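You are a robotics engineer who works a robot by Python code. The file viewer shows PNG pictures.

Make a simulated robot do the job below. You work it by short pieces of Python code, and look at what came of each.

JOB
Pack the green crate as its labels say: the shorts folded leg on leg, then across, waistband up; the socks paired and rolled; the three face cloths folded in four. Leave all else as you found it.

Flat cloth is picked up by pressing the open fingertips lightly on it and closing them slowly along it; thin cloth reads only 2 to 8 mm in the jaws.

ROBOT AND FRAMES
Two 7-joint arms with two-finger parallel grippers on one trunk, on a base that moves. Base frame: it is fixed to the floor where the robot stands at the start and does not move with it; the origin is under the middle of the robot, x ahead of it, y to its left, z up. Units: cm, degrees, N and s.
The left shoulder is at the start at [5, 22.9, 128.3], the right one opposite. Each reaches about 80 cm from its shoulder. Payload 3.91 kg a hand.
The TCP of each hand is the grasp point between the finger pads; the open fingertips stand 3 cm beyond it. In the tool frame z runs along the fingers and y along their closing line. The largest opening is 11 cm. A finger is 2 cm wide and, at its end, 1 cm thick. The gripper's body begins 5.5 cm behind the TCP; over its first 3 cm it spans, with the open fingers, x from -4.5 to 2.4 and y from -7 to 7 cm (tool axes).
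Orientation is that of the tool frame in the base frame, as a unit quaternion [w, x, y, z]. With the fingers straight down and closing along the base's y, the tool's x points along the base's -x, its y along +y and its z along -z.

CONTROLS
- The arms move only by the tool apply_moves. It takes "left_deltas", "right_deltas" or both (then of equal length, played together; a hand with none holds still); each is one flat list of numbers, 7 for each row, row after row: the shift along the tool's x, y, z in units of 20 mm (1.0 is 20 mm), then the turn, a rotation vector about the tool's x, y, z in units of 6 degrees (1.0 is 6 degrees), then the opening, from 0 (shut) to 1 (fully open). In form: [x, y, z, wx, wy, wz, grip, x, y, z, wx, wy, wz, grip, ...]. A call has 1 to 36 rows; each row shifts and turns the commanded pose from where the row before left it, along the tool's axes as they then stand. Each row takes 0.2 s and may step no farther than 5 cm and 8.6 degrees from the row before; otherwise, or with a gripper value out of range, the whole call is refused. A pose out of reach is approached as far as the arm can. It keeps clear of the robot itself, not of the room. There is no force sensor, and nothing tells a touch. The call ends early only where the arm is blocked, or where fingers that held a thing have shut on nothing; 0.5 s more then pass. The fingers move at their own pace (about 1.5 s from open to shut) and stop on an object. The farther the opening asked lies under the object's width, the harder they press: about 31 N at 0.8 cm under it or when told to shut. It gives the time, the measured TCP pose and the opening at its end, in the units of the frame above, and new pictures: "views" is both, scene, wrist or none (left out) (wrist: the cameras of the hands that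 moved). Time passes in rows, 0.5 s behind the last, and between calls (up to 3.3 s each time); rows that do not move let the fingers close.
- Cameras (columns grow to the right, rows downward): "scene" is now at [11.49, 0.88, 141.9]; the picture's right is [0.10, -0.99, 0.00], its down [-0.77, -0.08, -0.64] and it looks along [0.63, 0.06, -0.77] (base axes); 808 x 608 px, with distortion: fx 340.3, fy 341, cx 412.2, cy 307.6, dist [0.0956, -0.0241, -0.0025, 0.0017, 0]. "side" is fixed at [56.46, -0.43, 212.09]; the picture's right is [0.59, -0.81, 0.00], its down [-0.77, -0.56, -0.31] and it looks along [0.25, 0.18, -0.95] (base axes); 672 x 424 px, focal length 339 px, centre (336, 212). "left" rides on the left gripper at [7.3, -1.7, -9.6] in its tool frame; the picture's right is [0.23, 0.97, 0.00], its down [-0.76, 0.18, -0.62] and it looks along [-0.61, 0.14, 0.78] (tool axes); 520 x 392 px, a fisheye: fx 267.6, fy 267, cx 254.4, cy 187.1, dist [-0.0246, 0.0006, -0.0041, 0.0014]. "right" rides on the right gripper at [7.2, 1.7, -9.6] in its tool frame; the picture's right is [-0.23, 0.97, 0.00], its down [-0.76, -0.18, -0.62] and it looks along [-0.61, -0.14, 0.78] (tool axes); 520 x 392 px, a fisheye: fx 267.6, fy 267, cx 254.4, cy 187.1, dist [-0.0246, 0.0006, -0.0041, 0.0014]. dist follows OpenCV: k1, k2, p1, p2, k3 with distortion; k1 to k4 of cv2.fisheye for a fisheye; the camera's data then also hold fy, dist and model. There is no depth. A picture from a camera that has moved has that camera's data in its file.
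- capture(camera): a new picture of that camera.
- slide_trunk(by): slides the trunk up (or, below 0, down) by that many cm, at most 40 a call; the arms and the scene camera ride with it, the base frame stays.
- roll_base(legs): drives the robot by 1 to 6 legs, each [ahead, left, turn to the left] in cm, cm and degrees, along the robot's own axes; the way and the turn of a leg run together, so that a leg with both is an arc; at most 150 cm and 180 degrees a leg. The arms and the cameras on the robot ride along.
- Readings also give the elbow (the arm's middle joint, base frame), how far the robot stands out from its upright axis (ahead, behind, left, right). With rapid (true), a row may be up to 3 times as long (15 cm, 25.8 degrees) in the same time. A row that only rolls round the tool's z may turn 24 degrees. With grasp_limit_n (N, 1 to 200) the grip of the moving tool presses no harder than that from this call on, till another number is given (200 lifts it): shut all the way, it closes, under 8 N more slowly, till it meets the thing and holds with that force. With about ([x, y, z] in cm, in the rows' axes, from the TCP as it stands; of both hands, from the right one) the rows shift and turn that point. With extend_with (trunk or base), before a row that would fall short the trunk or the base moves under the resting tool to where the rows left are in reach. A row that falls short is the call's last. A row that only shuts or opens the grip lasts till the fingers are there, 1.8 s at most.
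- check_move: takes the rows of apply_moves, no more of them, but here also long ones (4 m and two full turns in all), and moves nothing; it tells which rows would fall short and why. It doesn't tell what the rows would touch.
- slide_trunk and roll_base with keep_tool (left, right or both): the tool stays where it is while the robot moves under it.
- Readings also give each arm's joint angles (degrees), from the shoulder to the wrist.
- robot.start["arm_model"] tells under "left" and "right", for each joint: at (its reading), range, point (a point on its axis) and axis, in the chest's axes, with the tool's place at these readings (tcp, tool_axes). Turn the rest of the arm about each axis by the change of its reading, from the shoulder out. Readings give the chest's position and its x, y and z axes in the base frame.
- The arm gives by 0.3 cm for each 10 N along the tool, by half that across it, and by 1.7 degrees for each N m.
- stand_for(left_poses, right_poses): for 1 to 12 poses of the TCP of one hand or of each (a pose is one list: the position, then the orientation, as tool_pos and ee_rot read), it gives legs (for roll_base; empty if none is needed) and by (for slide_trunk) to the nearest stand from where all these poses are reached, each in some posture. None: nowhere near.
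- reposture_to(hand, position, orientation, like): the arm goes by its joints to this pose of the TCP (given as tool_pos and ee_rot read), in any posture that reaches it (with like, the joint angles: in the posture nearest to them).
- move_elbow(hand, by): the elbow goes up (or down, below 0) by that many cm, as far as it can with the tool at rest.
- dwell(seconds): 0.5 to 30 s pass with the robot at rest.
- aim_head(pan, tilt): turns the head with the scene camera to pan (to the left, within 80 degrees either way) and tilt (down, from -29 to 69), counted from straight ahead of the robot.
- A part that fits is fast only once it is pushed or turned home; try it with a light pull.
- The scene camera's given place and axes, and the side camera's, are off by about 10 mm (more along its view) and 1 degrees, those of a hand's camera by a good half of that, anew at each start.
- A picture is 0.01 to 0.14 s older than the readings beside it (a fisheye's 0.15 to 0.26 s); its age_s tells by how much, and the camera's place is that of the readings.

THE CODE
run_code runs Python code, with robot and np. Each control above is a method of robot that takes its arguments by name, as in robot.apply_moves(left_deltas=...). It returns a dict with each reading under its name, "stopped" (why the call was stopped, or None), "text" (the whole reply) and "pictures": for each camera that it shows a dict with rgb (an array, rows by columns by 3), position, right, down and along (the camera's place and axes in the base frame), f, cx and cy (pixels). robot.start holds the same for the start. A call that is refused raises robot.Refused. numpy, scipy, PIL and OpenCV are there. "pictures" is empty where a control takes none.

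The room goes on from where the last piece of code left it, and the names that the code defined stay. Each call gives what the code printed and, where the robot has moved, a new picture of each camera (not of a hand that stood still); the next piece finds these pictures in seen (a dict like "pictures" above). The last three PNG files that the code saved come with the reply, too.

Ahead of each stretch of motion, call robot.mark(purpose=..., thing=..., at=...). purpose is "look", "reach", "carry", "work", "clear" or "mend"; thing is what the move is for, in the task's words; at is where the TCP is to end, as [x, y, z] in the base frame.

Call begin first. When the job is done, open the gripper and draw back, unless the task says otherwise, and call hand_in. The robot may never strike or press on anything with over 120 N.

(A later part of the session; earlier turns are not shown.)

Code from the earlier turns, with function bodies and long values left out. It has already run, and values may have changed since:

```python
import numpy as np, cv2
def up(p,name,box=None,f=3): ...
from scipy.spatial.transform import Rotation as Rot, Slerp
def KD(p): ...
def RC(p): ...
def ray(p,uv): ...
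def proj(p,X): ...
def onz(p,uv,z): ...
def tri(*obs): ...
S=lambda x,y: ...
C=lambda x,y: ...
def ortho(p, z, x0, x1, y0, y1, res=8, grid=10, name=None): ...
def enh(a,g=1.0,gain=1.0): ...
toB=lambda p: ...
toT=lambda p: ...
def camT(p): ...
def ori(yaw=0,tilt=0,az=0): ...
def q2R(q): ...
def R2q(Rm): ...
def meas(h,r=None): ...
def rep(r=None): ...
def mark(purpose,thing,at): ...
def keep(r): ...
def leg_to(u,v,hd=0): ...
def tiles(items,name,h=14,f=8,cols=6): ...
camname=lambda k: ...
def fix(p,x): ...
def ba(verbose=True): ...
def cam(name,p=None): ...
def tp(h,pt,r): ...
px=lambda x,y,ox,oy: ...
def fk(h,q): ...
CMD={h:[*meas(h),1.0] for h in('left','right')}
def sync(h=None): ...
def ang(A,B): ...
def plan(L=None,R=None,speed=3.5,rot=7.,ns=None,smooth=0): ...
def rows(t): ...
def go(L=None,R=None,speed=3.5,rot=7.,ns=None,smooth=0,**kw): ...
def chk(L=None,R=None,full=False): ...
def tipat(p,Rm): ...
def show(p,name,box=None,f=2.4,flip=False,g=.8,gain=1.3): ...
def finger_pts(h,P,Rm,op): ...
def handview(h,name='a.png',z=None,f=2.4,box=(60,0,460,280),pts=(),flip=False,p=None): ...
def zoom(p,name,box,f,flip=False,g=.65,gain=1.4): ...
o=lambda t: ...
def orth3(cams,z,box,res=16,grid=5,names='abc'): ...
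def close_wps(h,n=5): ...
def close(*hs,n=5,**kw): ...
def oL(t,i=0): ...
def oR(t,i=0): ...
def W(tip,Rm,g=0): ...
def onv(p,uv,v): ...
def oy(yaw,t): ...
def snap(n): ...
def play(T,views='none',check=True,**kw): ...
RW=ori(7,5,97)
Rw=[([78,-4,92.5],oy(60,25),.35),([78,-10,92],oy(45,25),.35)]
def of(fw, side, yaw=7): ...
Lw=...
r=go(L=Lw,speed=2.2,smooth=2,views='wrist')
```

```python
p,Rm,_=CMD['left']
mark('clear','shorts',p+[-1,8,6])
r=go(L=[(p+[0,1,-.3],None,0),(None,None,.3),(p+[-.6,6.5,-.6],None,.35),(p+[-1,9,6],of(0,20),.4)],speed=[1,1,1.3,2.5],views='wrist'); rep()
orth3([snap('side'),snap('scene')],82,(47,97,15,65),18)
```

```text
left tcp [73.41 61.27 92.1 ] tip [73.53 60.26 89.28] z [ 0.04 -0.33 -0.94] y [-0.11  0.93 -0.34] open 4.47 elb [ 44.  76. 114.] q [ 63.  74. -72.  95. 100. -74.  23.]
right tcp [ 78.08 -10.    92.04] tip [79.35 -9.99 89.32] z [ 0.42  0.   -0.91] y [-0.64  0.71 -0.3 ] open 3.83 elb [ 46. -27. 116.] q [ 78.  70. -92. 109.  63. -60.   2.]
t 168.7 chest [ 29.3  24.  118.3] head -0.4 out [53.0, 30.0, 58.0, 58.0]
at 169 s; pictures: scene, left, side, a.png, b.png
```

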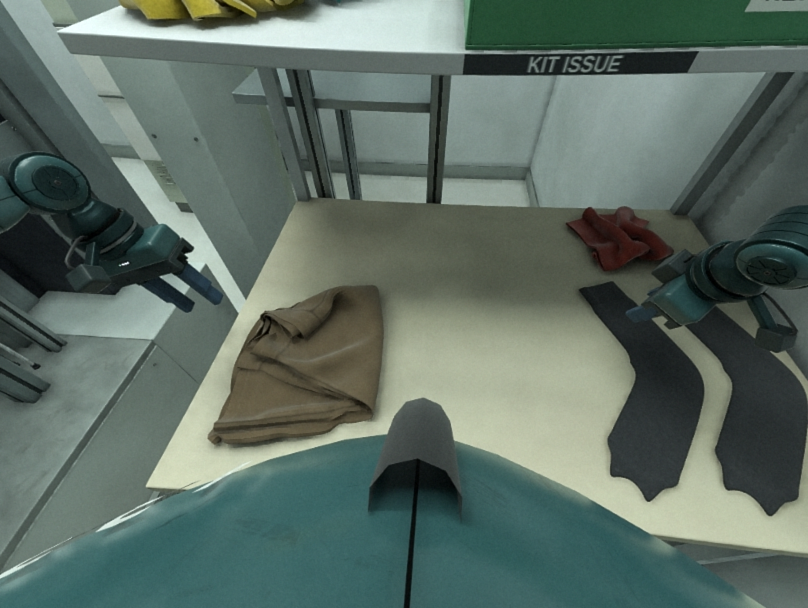

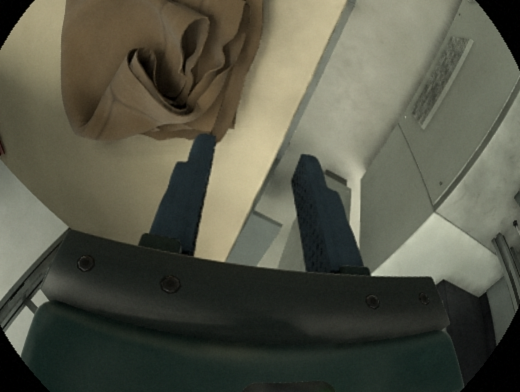

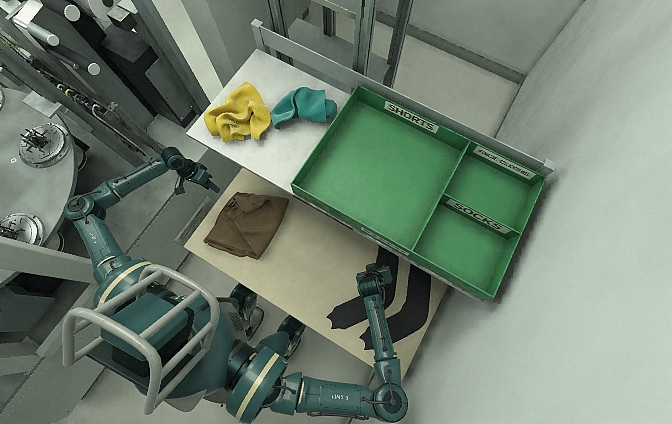

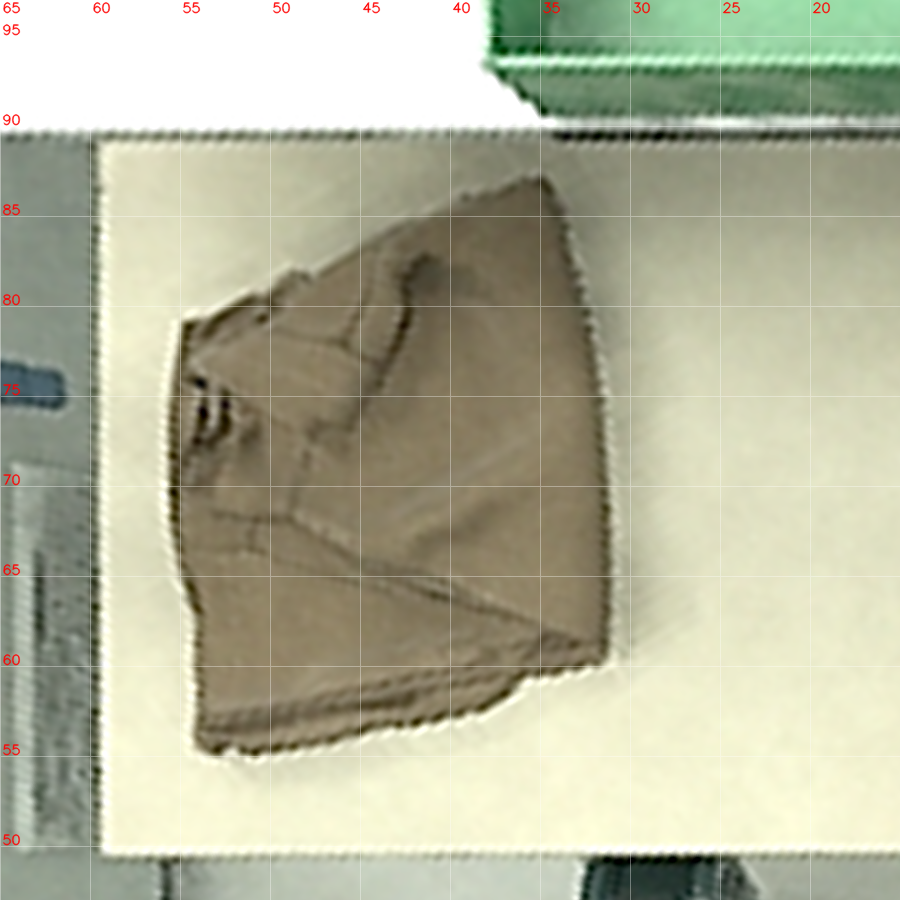

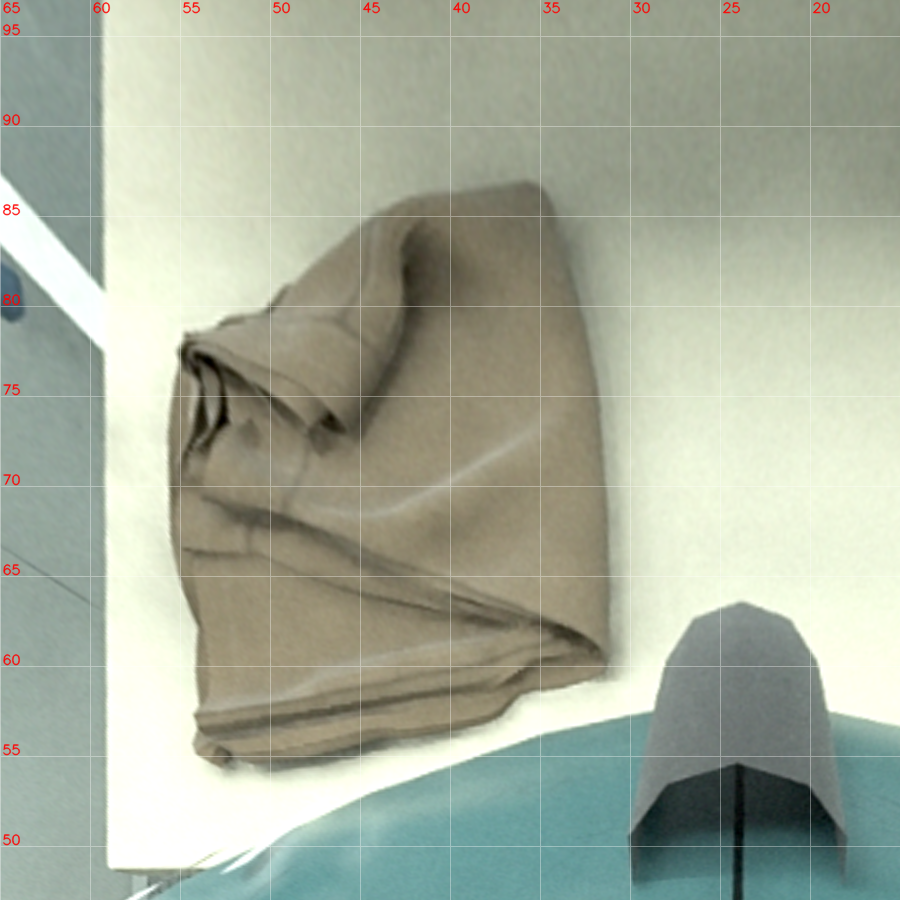

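```python
P13=dict(seen)
LZ=zoom(P13['left'],'a.png',(50,0,280,160),5.5,False,.65,1.4)
CZ=zoom(P13['scene'],'b.png',(230,270,400,390),7,False,.65,1.4)
SZ=zoom(P13['side'],'c.png',(205,180,300,250),12,False,.65,1.4)
```

```text
at 169 s; pictures: a.png, b.png, c.png
```

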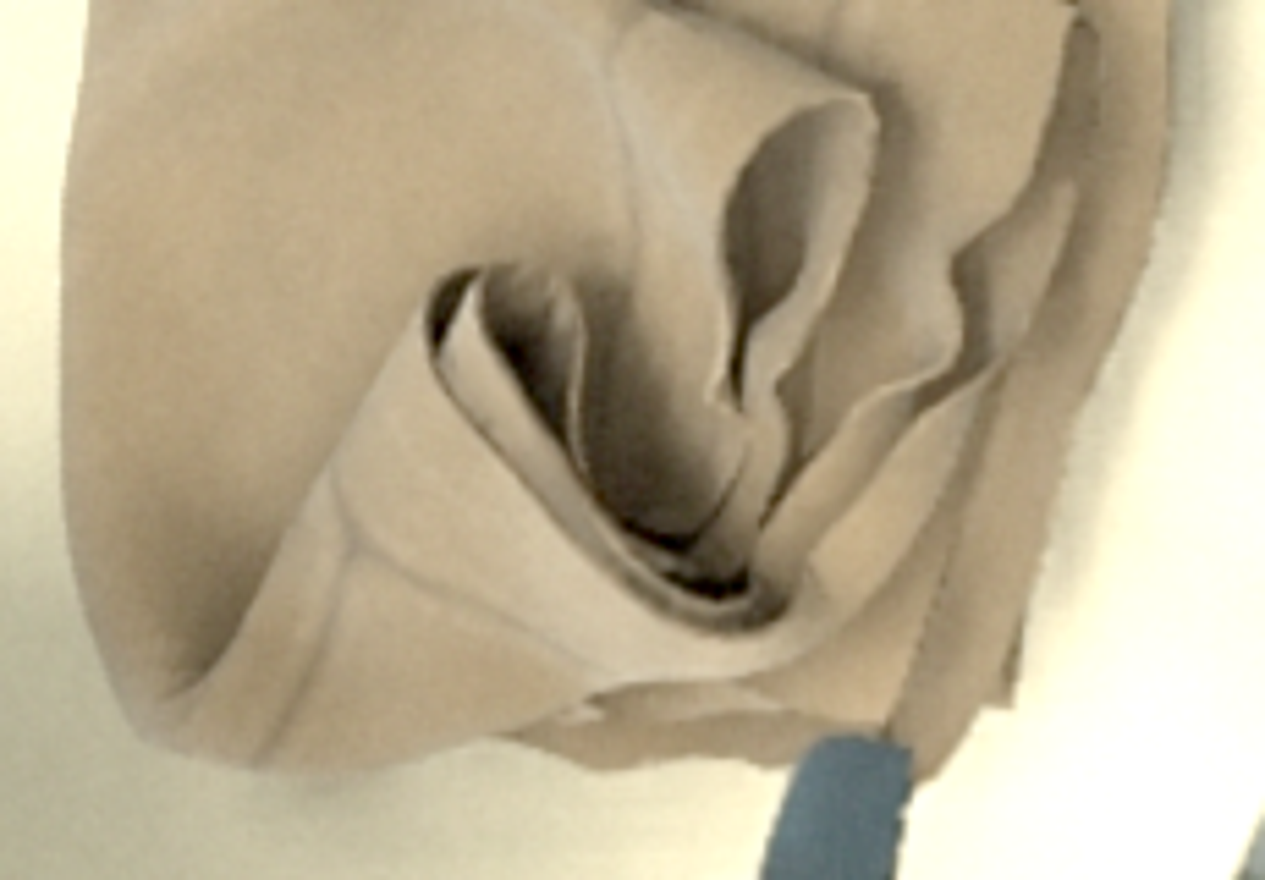

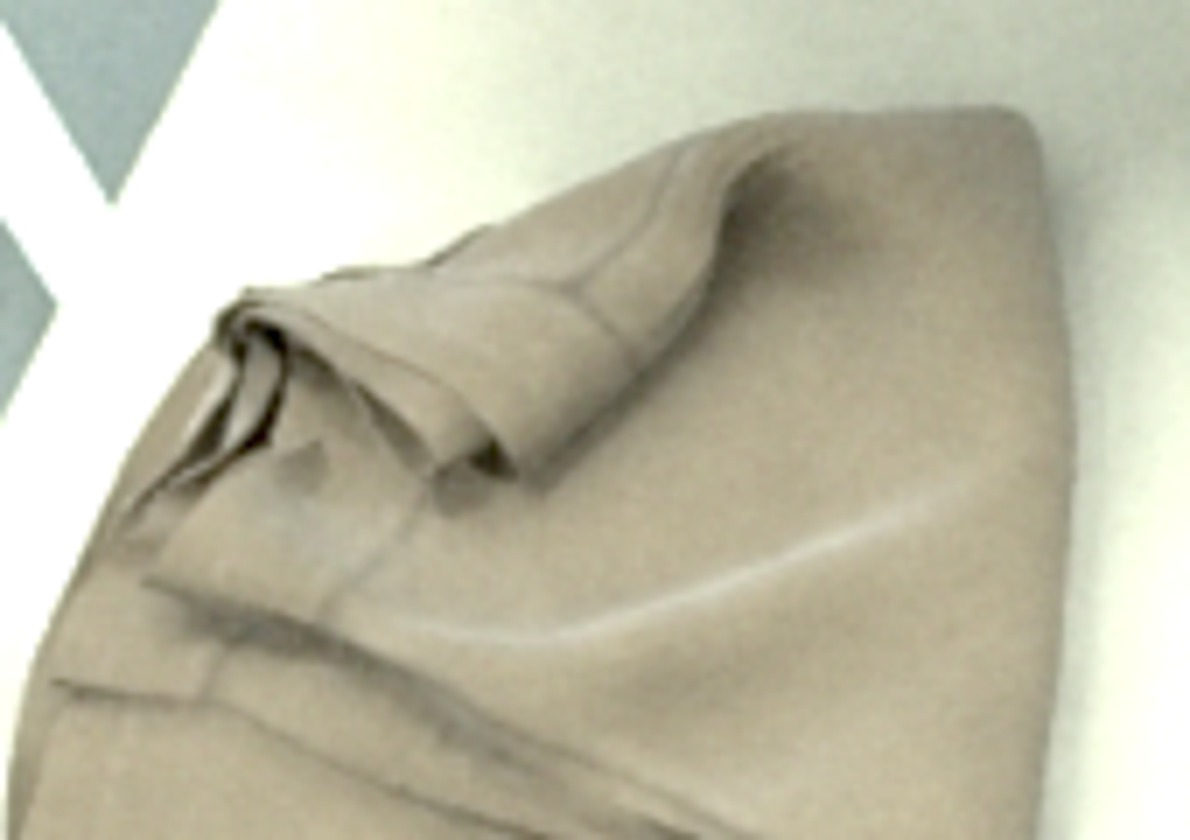

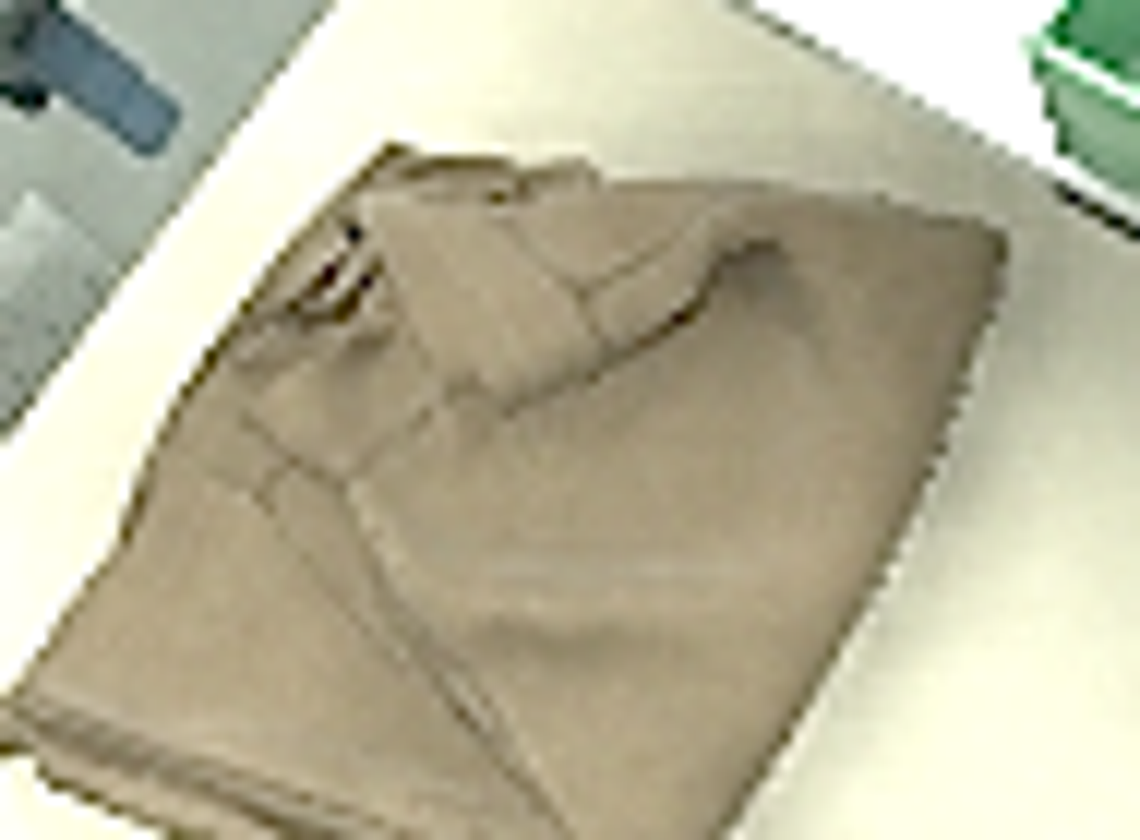

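```python
cs,cd,cl=cam('scene',P13['scene']),cam('side',P13['side']),cam('left',P13['left'])
print('T',tri((cs,CZ(575,293)),(cl,LZ(352,541)),(cd,SZ(583,295))))
print('corner',tri((cs,CZ(515,472)),(cl,LZ(450,275))))
print('corner2',tri((cs,CZ(437,470)),(cl,LZ(570,290))))
print('foldtop',tri((cs,CZ(248,292)),(cl,LZ(760,635)),(cd,SZ(362,200))))
print('band seam end',tri((cs,CZ(632,358)),(cl,LZ(332,470)),(cd,SZ(605,345))))
print('W2',tri((cs,CZ(143,580)),(cl,LZ(865,97))))
print('W2 seam',tri((cs,CZ(325,612)),(cl,LZ(645,12))))
print('W1',tri((cs,CZ(52,683)),(cl,LZ(1075,10))))
```

```text
T (array([77.49, 44.95, 84.34]), [array([ 0.3, -1. ]), array([ 0.9, -0.9]), array([-0.1,  0.1])])
corner (array([72.66, 45.38, 83.17]), [array([ 0.3, -1. ]), array([ 1.1, -1.6])])
corner2 (array([72.63, 47.52, 82.71]), [array([-0. ,  0.1]), array([-0.2,  0.3])])
foldtop (array([76.4 , 53.21, 84.24]), [array([-0.5,  1.1]), array([-1.5,  4. ]), array([0.1, 0.4])])
band seam end (array([76.58, 43.52, 83.44]), [array([-0.2, -2.7]), array([ 2.3, -3.4]), array([0.2, 0.3])])
W2 (array([68.12, 52.55, 84.17]), [array([-0.,  0.]), array([-0.1,  0.1])])
W2 seam (array([67.82, 48.37, 83.68]), [array([-0.2,  0.3]), array([-0.5,  0.6])])
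W1 (array([66.18, 54.33, 82.75]), [array([ 0.4, -0.5]), array([ 1. , -0.8])])
at 169 s; pictures: none, as the robot has not moved
```

```python
RL=ori(-8)
mark('mend','shorts',[73.8,46.3,85.7])
r=go(L=[([73.6,50,91.5],ori(-4,5,-90),.62),([73.8,46.3,88.5],RL,.62),([73.8,46.3,85.7],RL,.62)],speed=[3,2,1.2],smooth=1,views='wrist'); rep()
show(r['pictures']['left'],'a.png',(100,20,420,270),3.5)
```

```text
left tcp [73.8  46.3  85.73] tip [73.8  46.29 82.73] z [-0. -0. -1.] y [ 0.14  0.99 -0.  ] open 6.79 elb [ 55.  69. 110.] q [ 66.  49. -84. 102.  73. -81.  45.]
right tcp [ 78.08 -10.02  92.05] tip [ 79.35 -10.01  89.33] z [ 0.42  0.   -0.91] y [-0.64  0.71 -0.3 ] open 3.83 elb [ 46. -27. 116.] q [ 78.  70. -92. 109.  63. -60.   2.]
t 171.1 chest [ 29.2  24.  118.4] head -0.4 out [53.0, 30.0, 51.0, 58.0]
at 171 s; pictures: scene, left, side, a.png
```

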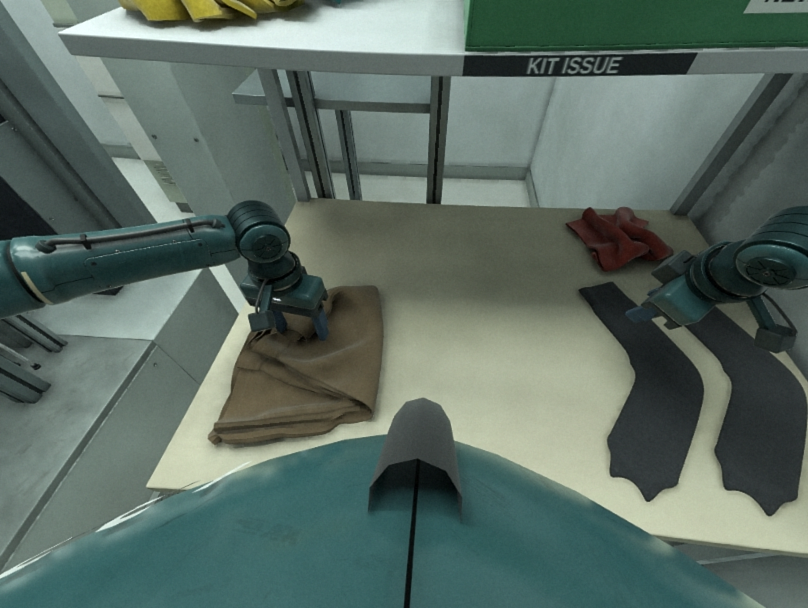

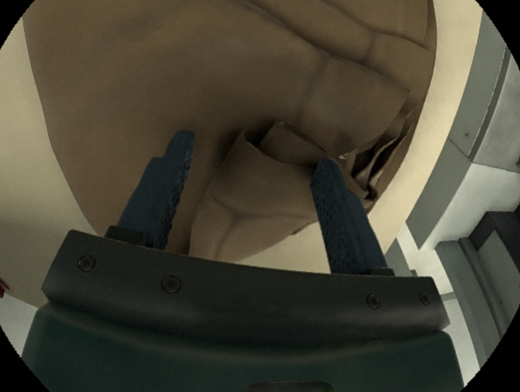

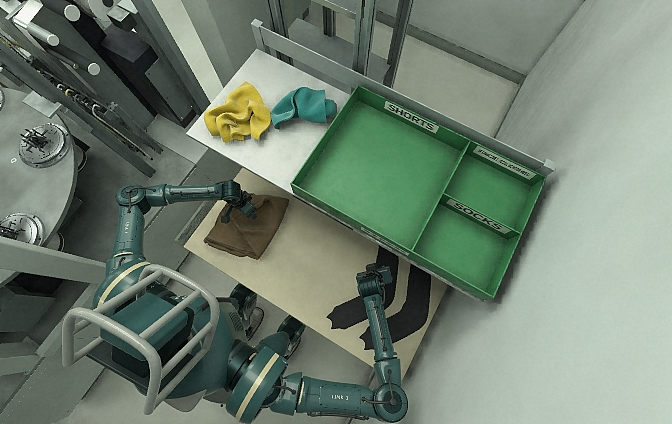

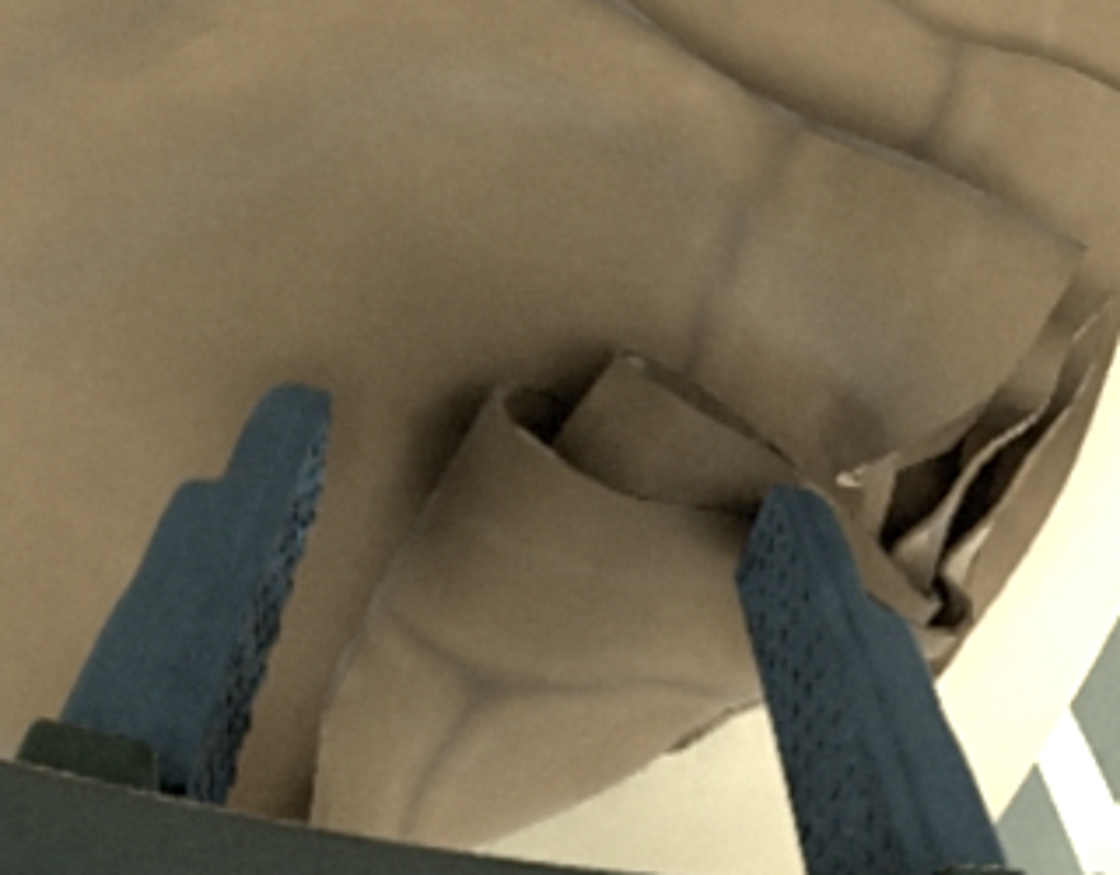

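```python
r=go(L=[([73.8,46.3,85.2],RL,.62),(None,None,.3),(None,None,0)],views='wrist'); rep()
show(r['pictures']['left'],'a.png',(100,20,420,270),3.5)
r=go(L=[([75.5,47.5,88.5],RL,0),([79,50,89],RL,0)],speed=1.5,smooth=1,views='wrist'); rep()
show(r['pictures']['left'],'b.png',(100,0,420,270),3.5)
```

```text
left tcp [73.79 46.29 85.23] tip [73.8  46.28 82.23] z [ 0. -0. -1.] y [ 0.14  0.99 -0.  ] open 0.43 elb [ 55.  69. 110.] q [ 66.  49. -84. 101.  72. -81.  45.]
right tcp [ 78.07 -10.01  92.04] tip [ 79.34 -10.    89.32] z [ 0.42  0.   -0.91] y [-0.64  0.71 -0.3 ] open 3.83 elb [ 46. -27. 116.] q [ 78.  70. -92. 109.  63. -60.   2.]
t 173.6 chest [ 29.2  24.  118.4] head -0.4 out [53.0, 30.0, 51.0, 58.0]
left tcp [79.04 49.96 89.03] tip [79.05 49.94 86.03] z [ 0. -0. -1.] y [ 0.14  0.99 -0.  ] open 0.43 elb [ 56.  69. 111.] q [ 70.  48. -81.  90.  77. -84.  34.]
right tcp [ 78.08 -10.01  92.04] tip [ 79.35 -10.    89.32] z [ 0.42  0.   -0.91] y [-0.64  0.71 -0.3 ] open 3.83 elb [ 46. -27. 116.] q [ 78.  70. -92. 109.  63. -60.   2.]
t 175.3 chest [ 29.3  24.  118.4] head -0.4 out [55.0, 30.0, 51.0, 58.0]
at 175 s; pictures: scene, left, side, a.png, b.png
```

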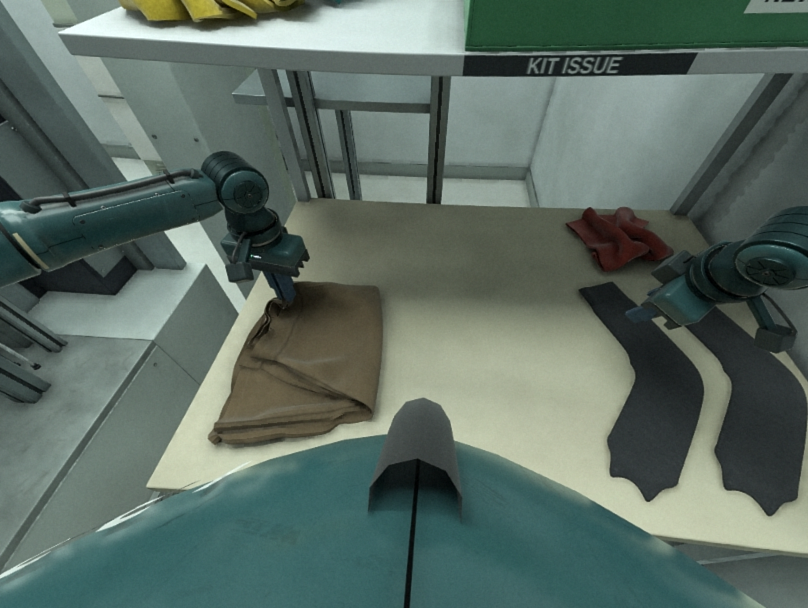

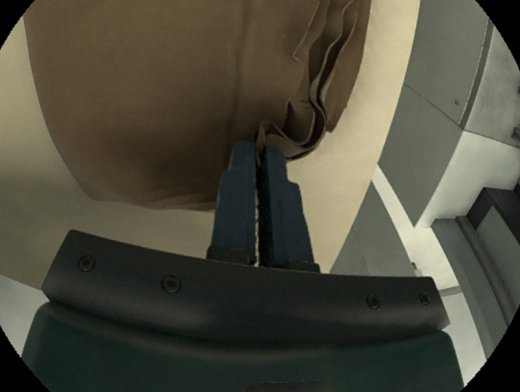

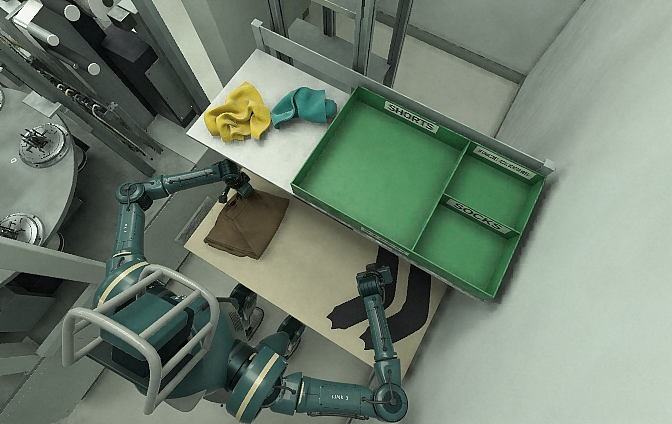

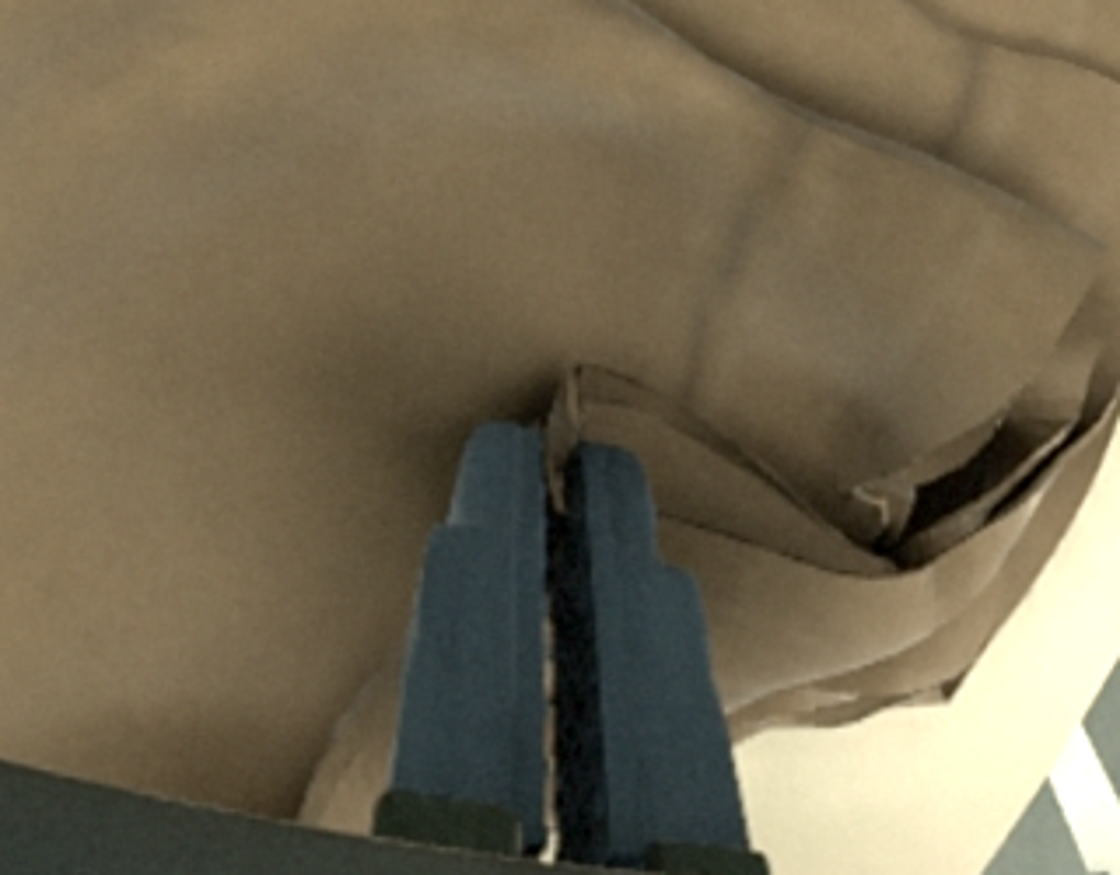

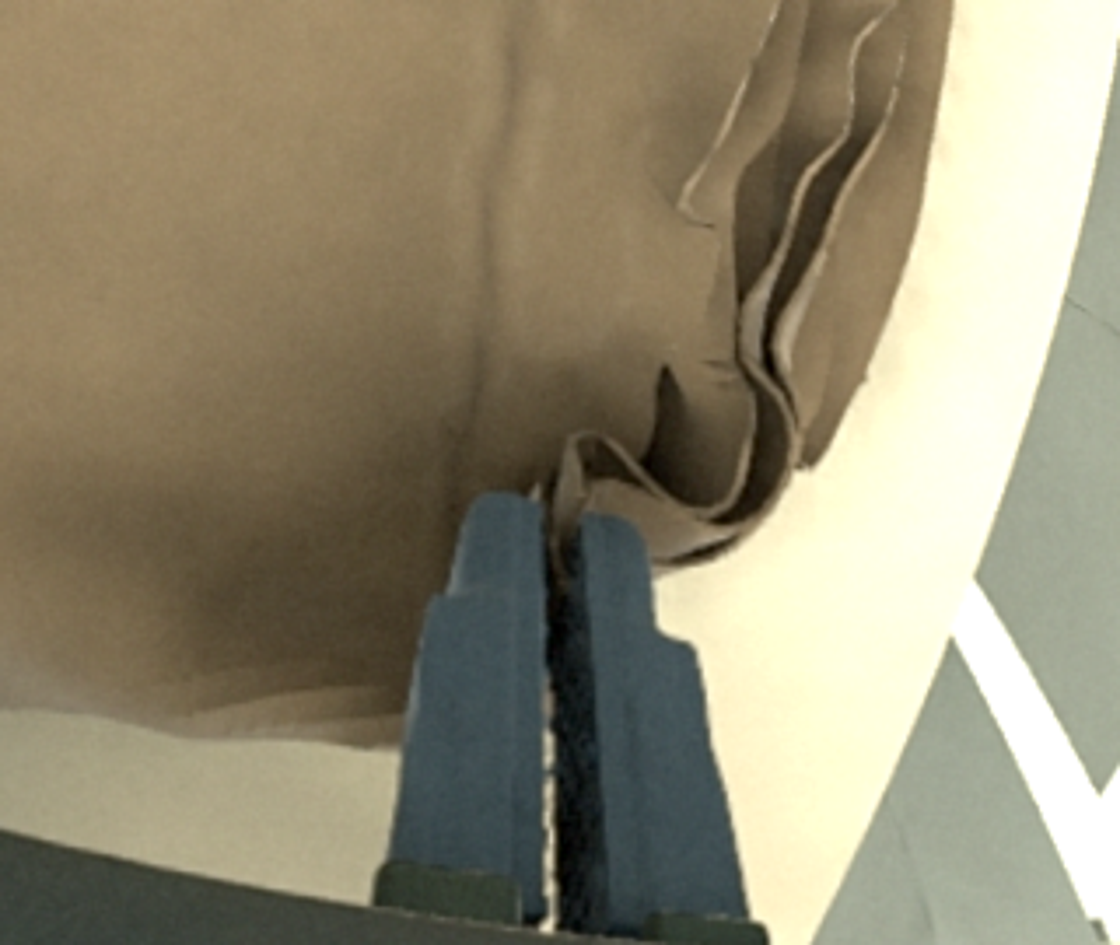

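```python
mark('mend','shorts',[83,53.6,85.3])
r=go(L=[([81.5,52,88],ori(-45),0),([83,53.6,85.3],ori(-83),0)],speed=1.5,views='wrist')
show(r['pictures']['left'],'c.png',(60,0,460,270),3)
mark('clear','shorts',[80,57,92])
r=go(L=[(None,None,.25),([84.2,54,88.5],None,.3),([80,58,92],ori(-83),.3)],speed=2,views='wrist'); rep()
orth3([snap('side'),snap('scene')],82,(47,97,15,65),18)
```

```text
left tcp [80.08 58.04 92.09] tip [80.08 58.04 89.09] z [ 0. -0. -1.] y [0.99 0.12 0.  ] open 3.28 elb [ 53.  71. 114.] q [ 76.  56. -83.  85.  83. -85. -53.]
right tcp [ 78.08 -10.02  92.03] tip [ 79.35 -10.01  89.31] z [ 0.42  0.   -0.91] y [-0.64  0.71 -0.3 ] open 3.83 elb [ 46. -27. 116.] q [ 78.  70. -92. 109.  63. -60.   2.]
t 181.0 chest [ 29.3  24.  118.3] head -0.4 out [57.0, 30.0, 54.0, 58.0]
at 181 s; pictures: scene, left, side, c.png, a.png, b.png
```

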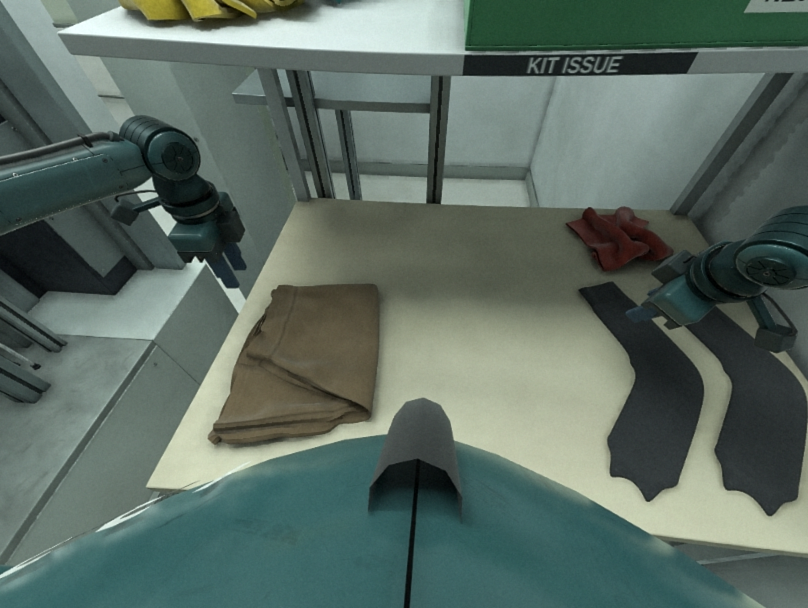

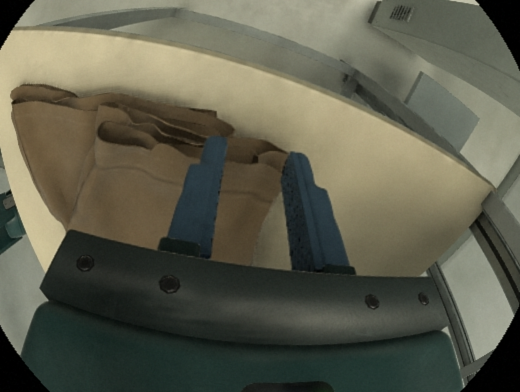

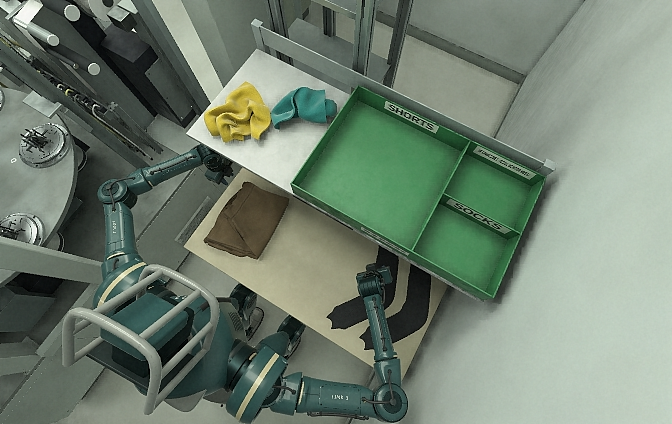

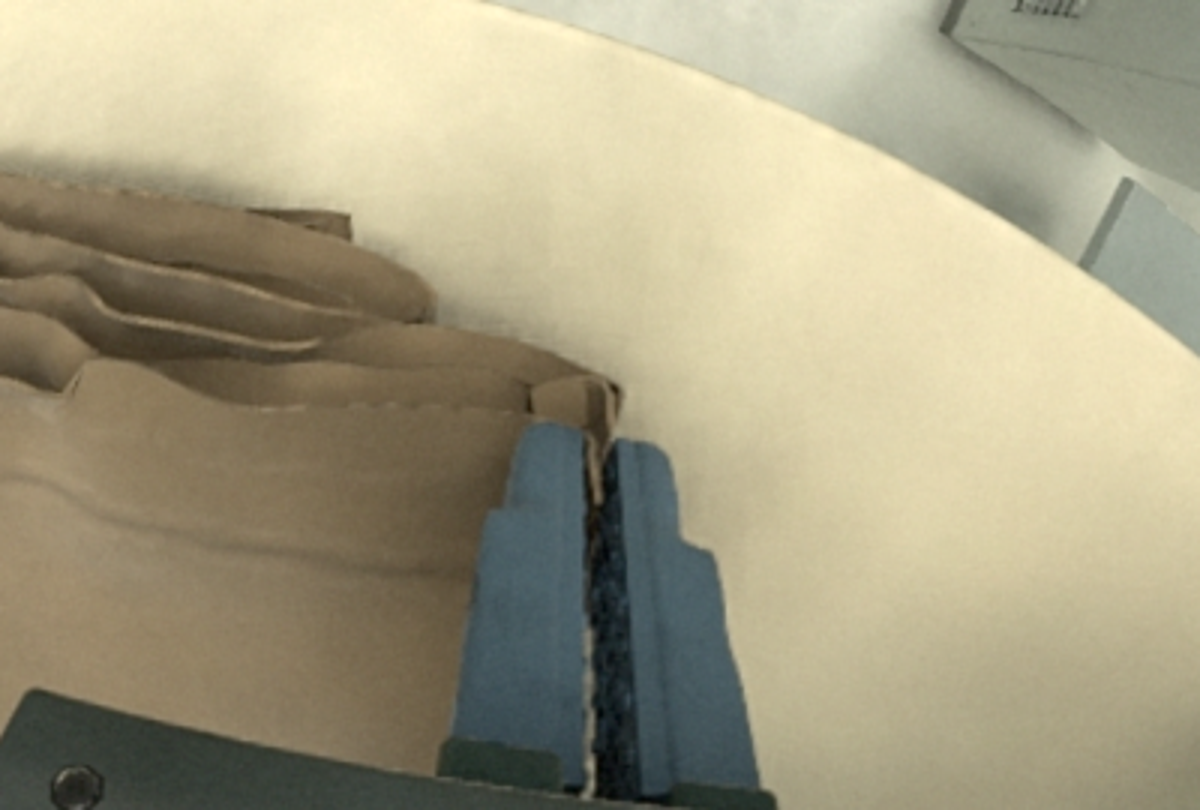

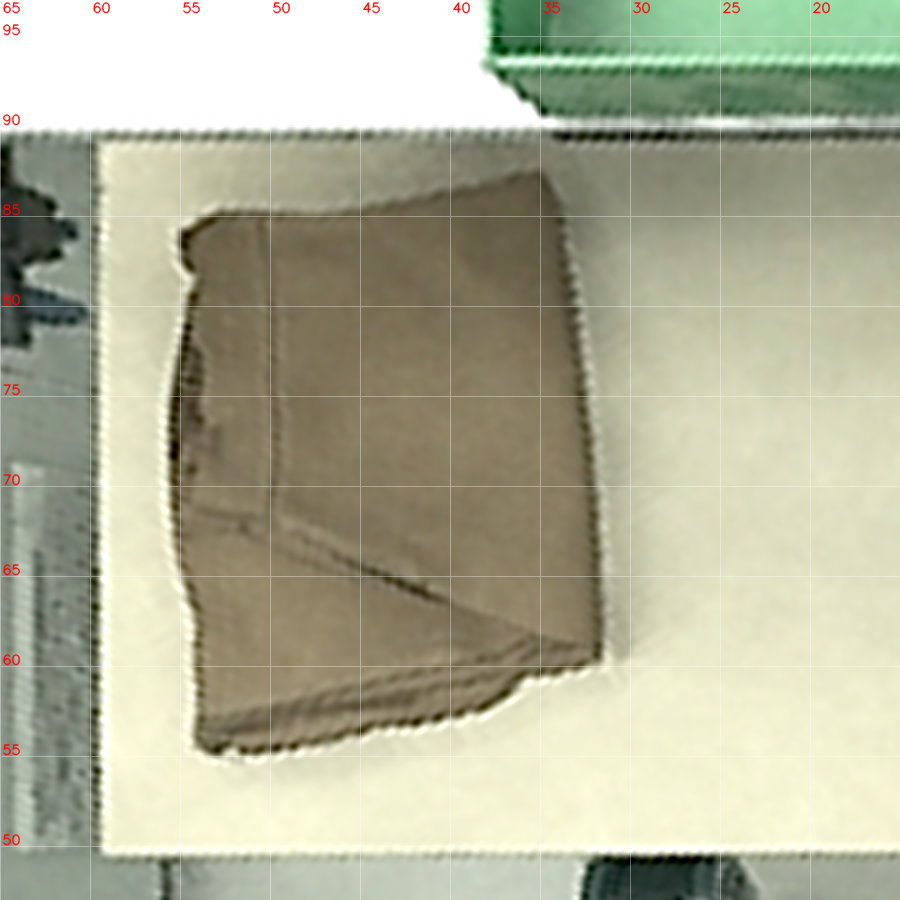

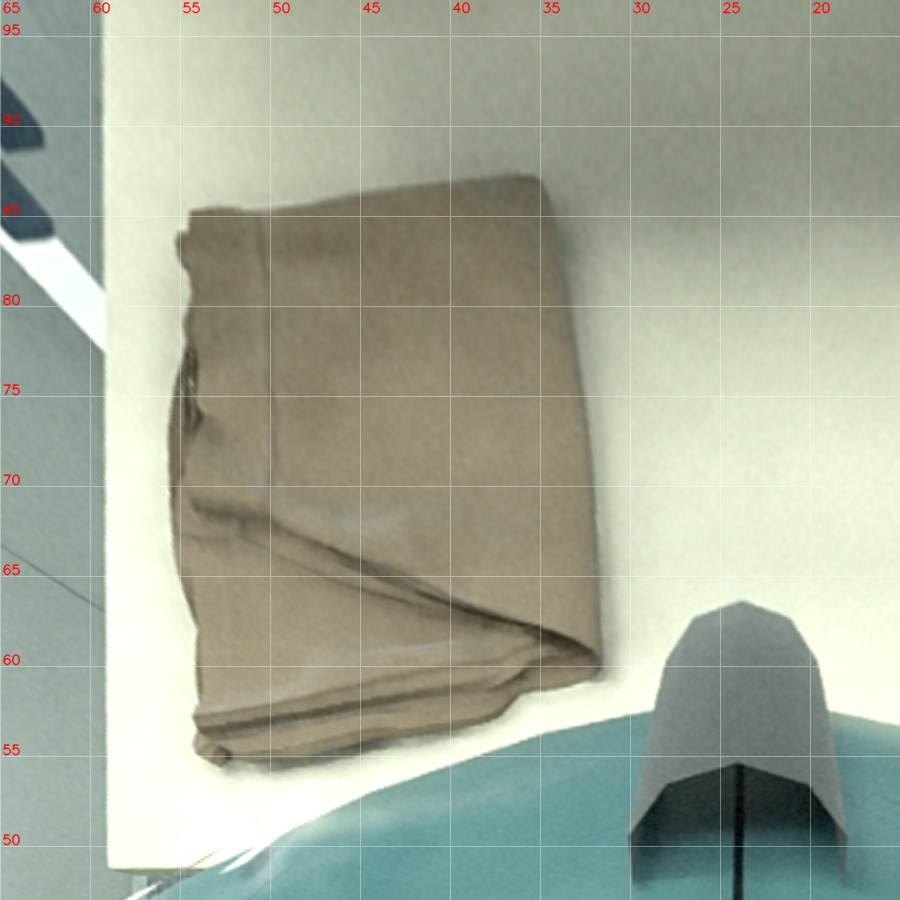

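```python
mark('reach','shorts',[65,34,83.5])
r=keep(robot.roll_base(legs=[leg_to(29.5,33)],keep_tool='left')); sync('right'); rep()
GL=ori(6,7,96); GR=ori(186,7,96)
Lw=[([70,46,92],ori(-40),.45),([65,33.3,89],GL,.55)]
Rw=[([80,17,91.5],ori(115,10,45),.45),([84.4,35.3,89],GR,.55)]
r=go(L=Lw,R=Rw,smooth=2,views='wrist'); rep()
p=handview('left','a.png',z=80.6,f=2.6,p=r['pictures']['left']);p=handview('right','b.png',z=80.6,f=2.6,p=r['pictures']['right'])
```

```text
left tcp [80.07 57.72 92.09] tip [80.07 57.73 89.09] z [-0.  0. -1.] y [0.99 0.12 0.  ] open 3.28 elb [ 57.  77. 113.] q [ 77.  46. -84.  89.  81. -86. -40.]
right tcp [78.38 -0.94 92.03] tip [79.65 -0.93 89.31] z [ 0.42  0.01 -0.91] y [-0.65  0.7  -0.3 ] open 3.83 elb [ 47. -19. 116.] q [ 78.  70. -92. 109.  63. -60.   2.]
t 183.6 chest [ 29.5  32.8 118.3] head -0.1 out [57.0, 30.0, 50.0, 58.0]
left tcp [65.12 33.05 89.05] tip [65.08 33.42 86.07] z [-0.01  0.12 -0.99] y [-0.11  0.99  0.12] open 5.97 elb [ 63.  61. 107.] q [  68.   13.  -86.  103.   69. -100.   95.]
right tcp [84.41 35.3  89.02] tip [84.38 35.67 86.04] z [-0.01  0.12 -0.99] y [ 0.1  -0.99 -0.12] open 5.92 elb [ 65.  11. 113.] q [  80.    2.  -94.   54.   89.  -76. -135.]
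t 188.4 chest [ 29.5  32.8 118.3] head -0.1 out [65.0, 30.0, 32.0, 30.0]
at 188 s; pictures: scene, right, left, side, a.png, b.png
```

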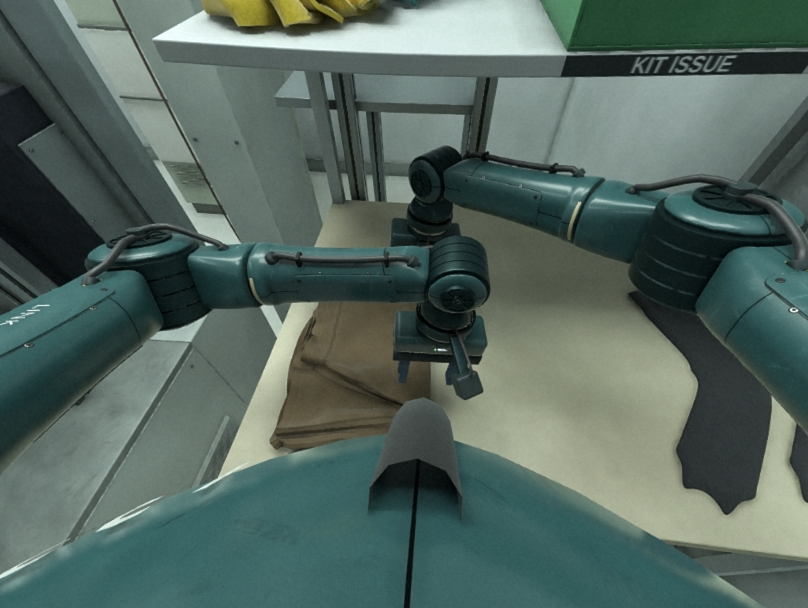

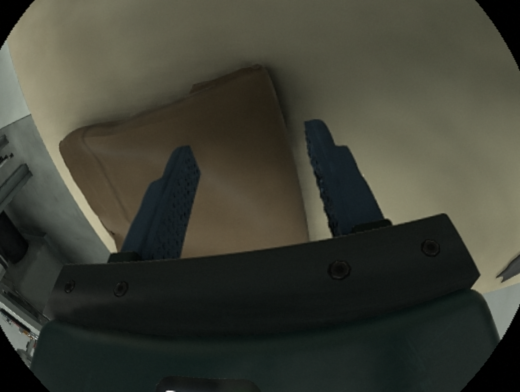

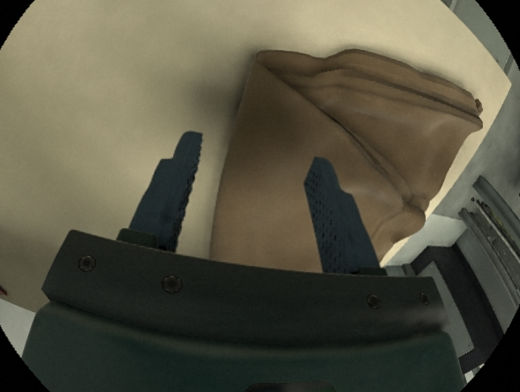

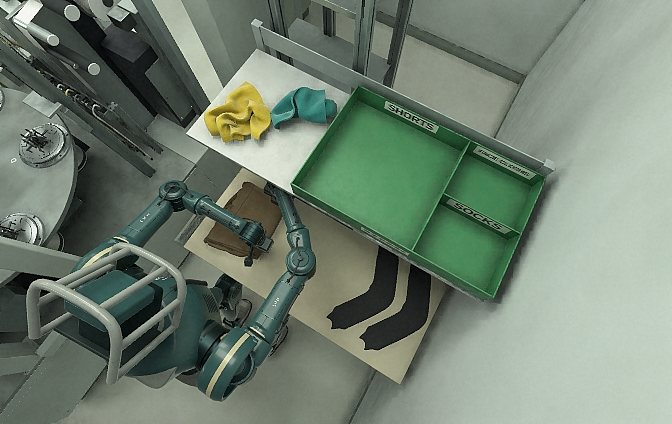

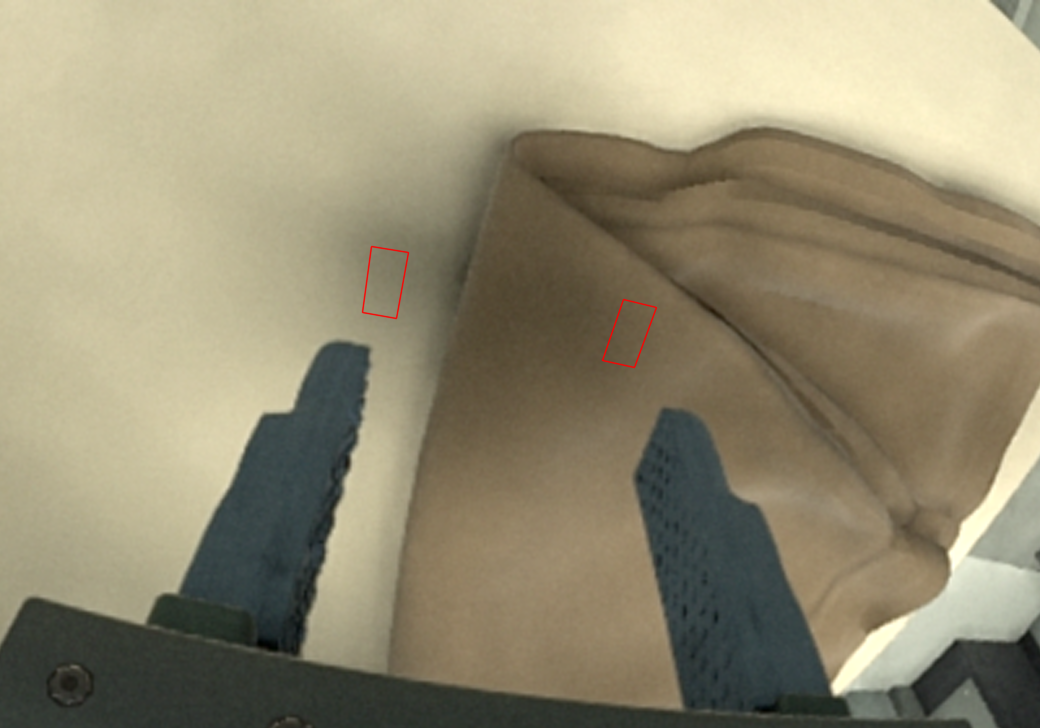

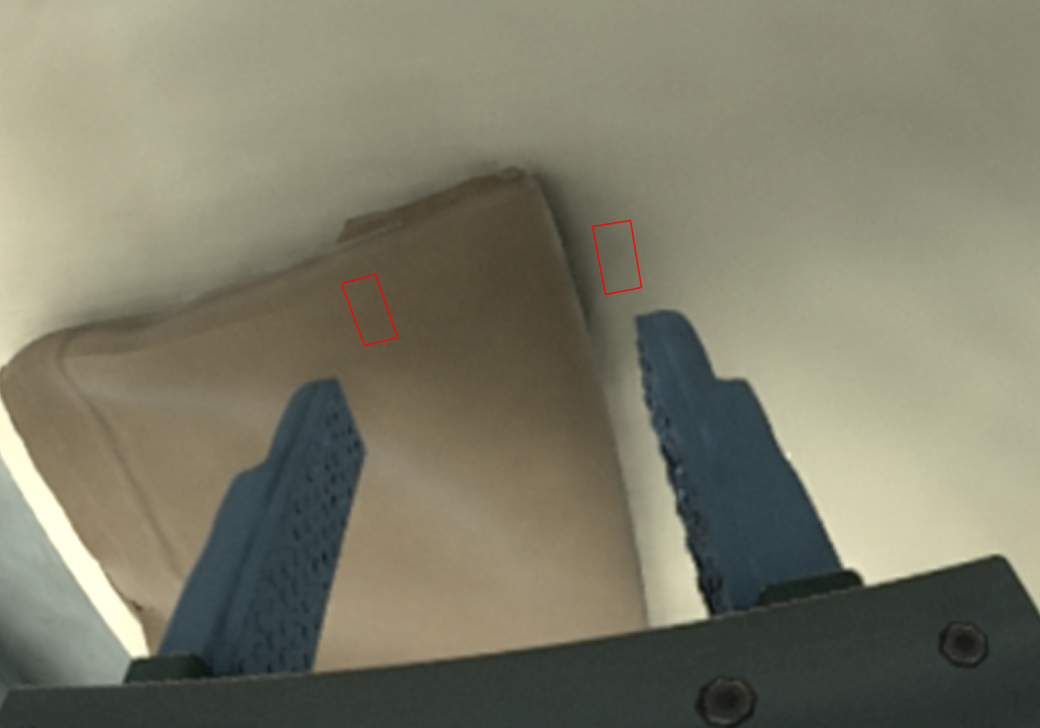

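```python
pl=np.array([65,34.3,83.45]); pr=np.array([84.2,35.95,83.45])
r=go(L=[(pl+[0,-.2,2],GL,.55),(pl,GL,.55)],R=[(pr+[0,-.2,2],GR,.55),(pr,GR,.55)],speed=[2,.9],views='wrist'); rep()
show(r['pictures']['left'],'a.png',(100,20,420,270),2.5);show(r['pictures']['right'],'b.png',(100,20,420,270),2.5)
```

```text
left tcp [65.07 33.93 83.62] tip [65.03 34.3  80.64] z [-0.01  0.12 -0.99] y [-0.11  0.99  0.12] open 5.97 elb [ 62.  61. 105.] q [ 63.  14. -90. 100.  64. -95.  93.]
right tcp [84.25 35.88 83.71] tip [84.23 36.26 80.73] z [-0.01  0.13 -0.99] y [ 0.1  -0.99 -0.13] open 5.92 elb [ 64.  13. 110.] q [  75.   -2.  -96.   47.   88.  -71. -138.]
t 189.7 chest [ 29.4  32.8 118.3] head -0.1 out [65.0, 30.0, 33.0, 30.0]
at 190 s; pictures: scene, right, left, side, a.png, b.png
```

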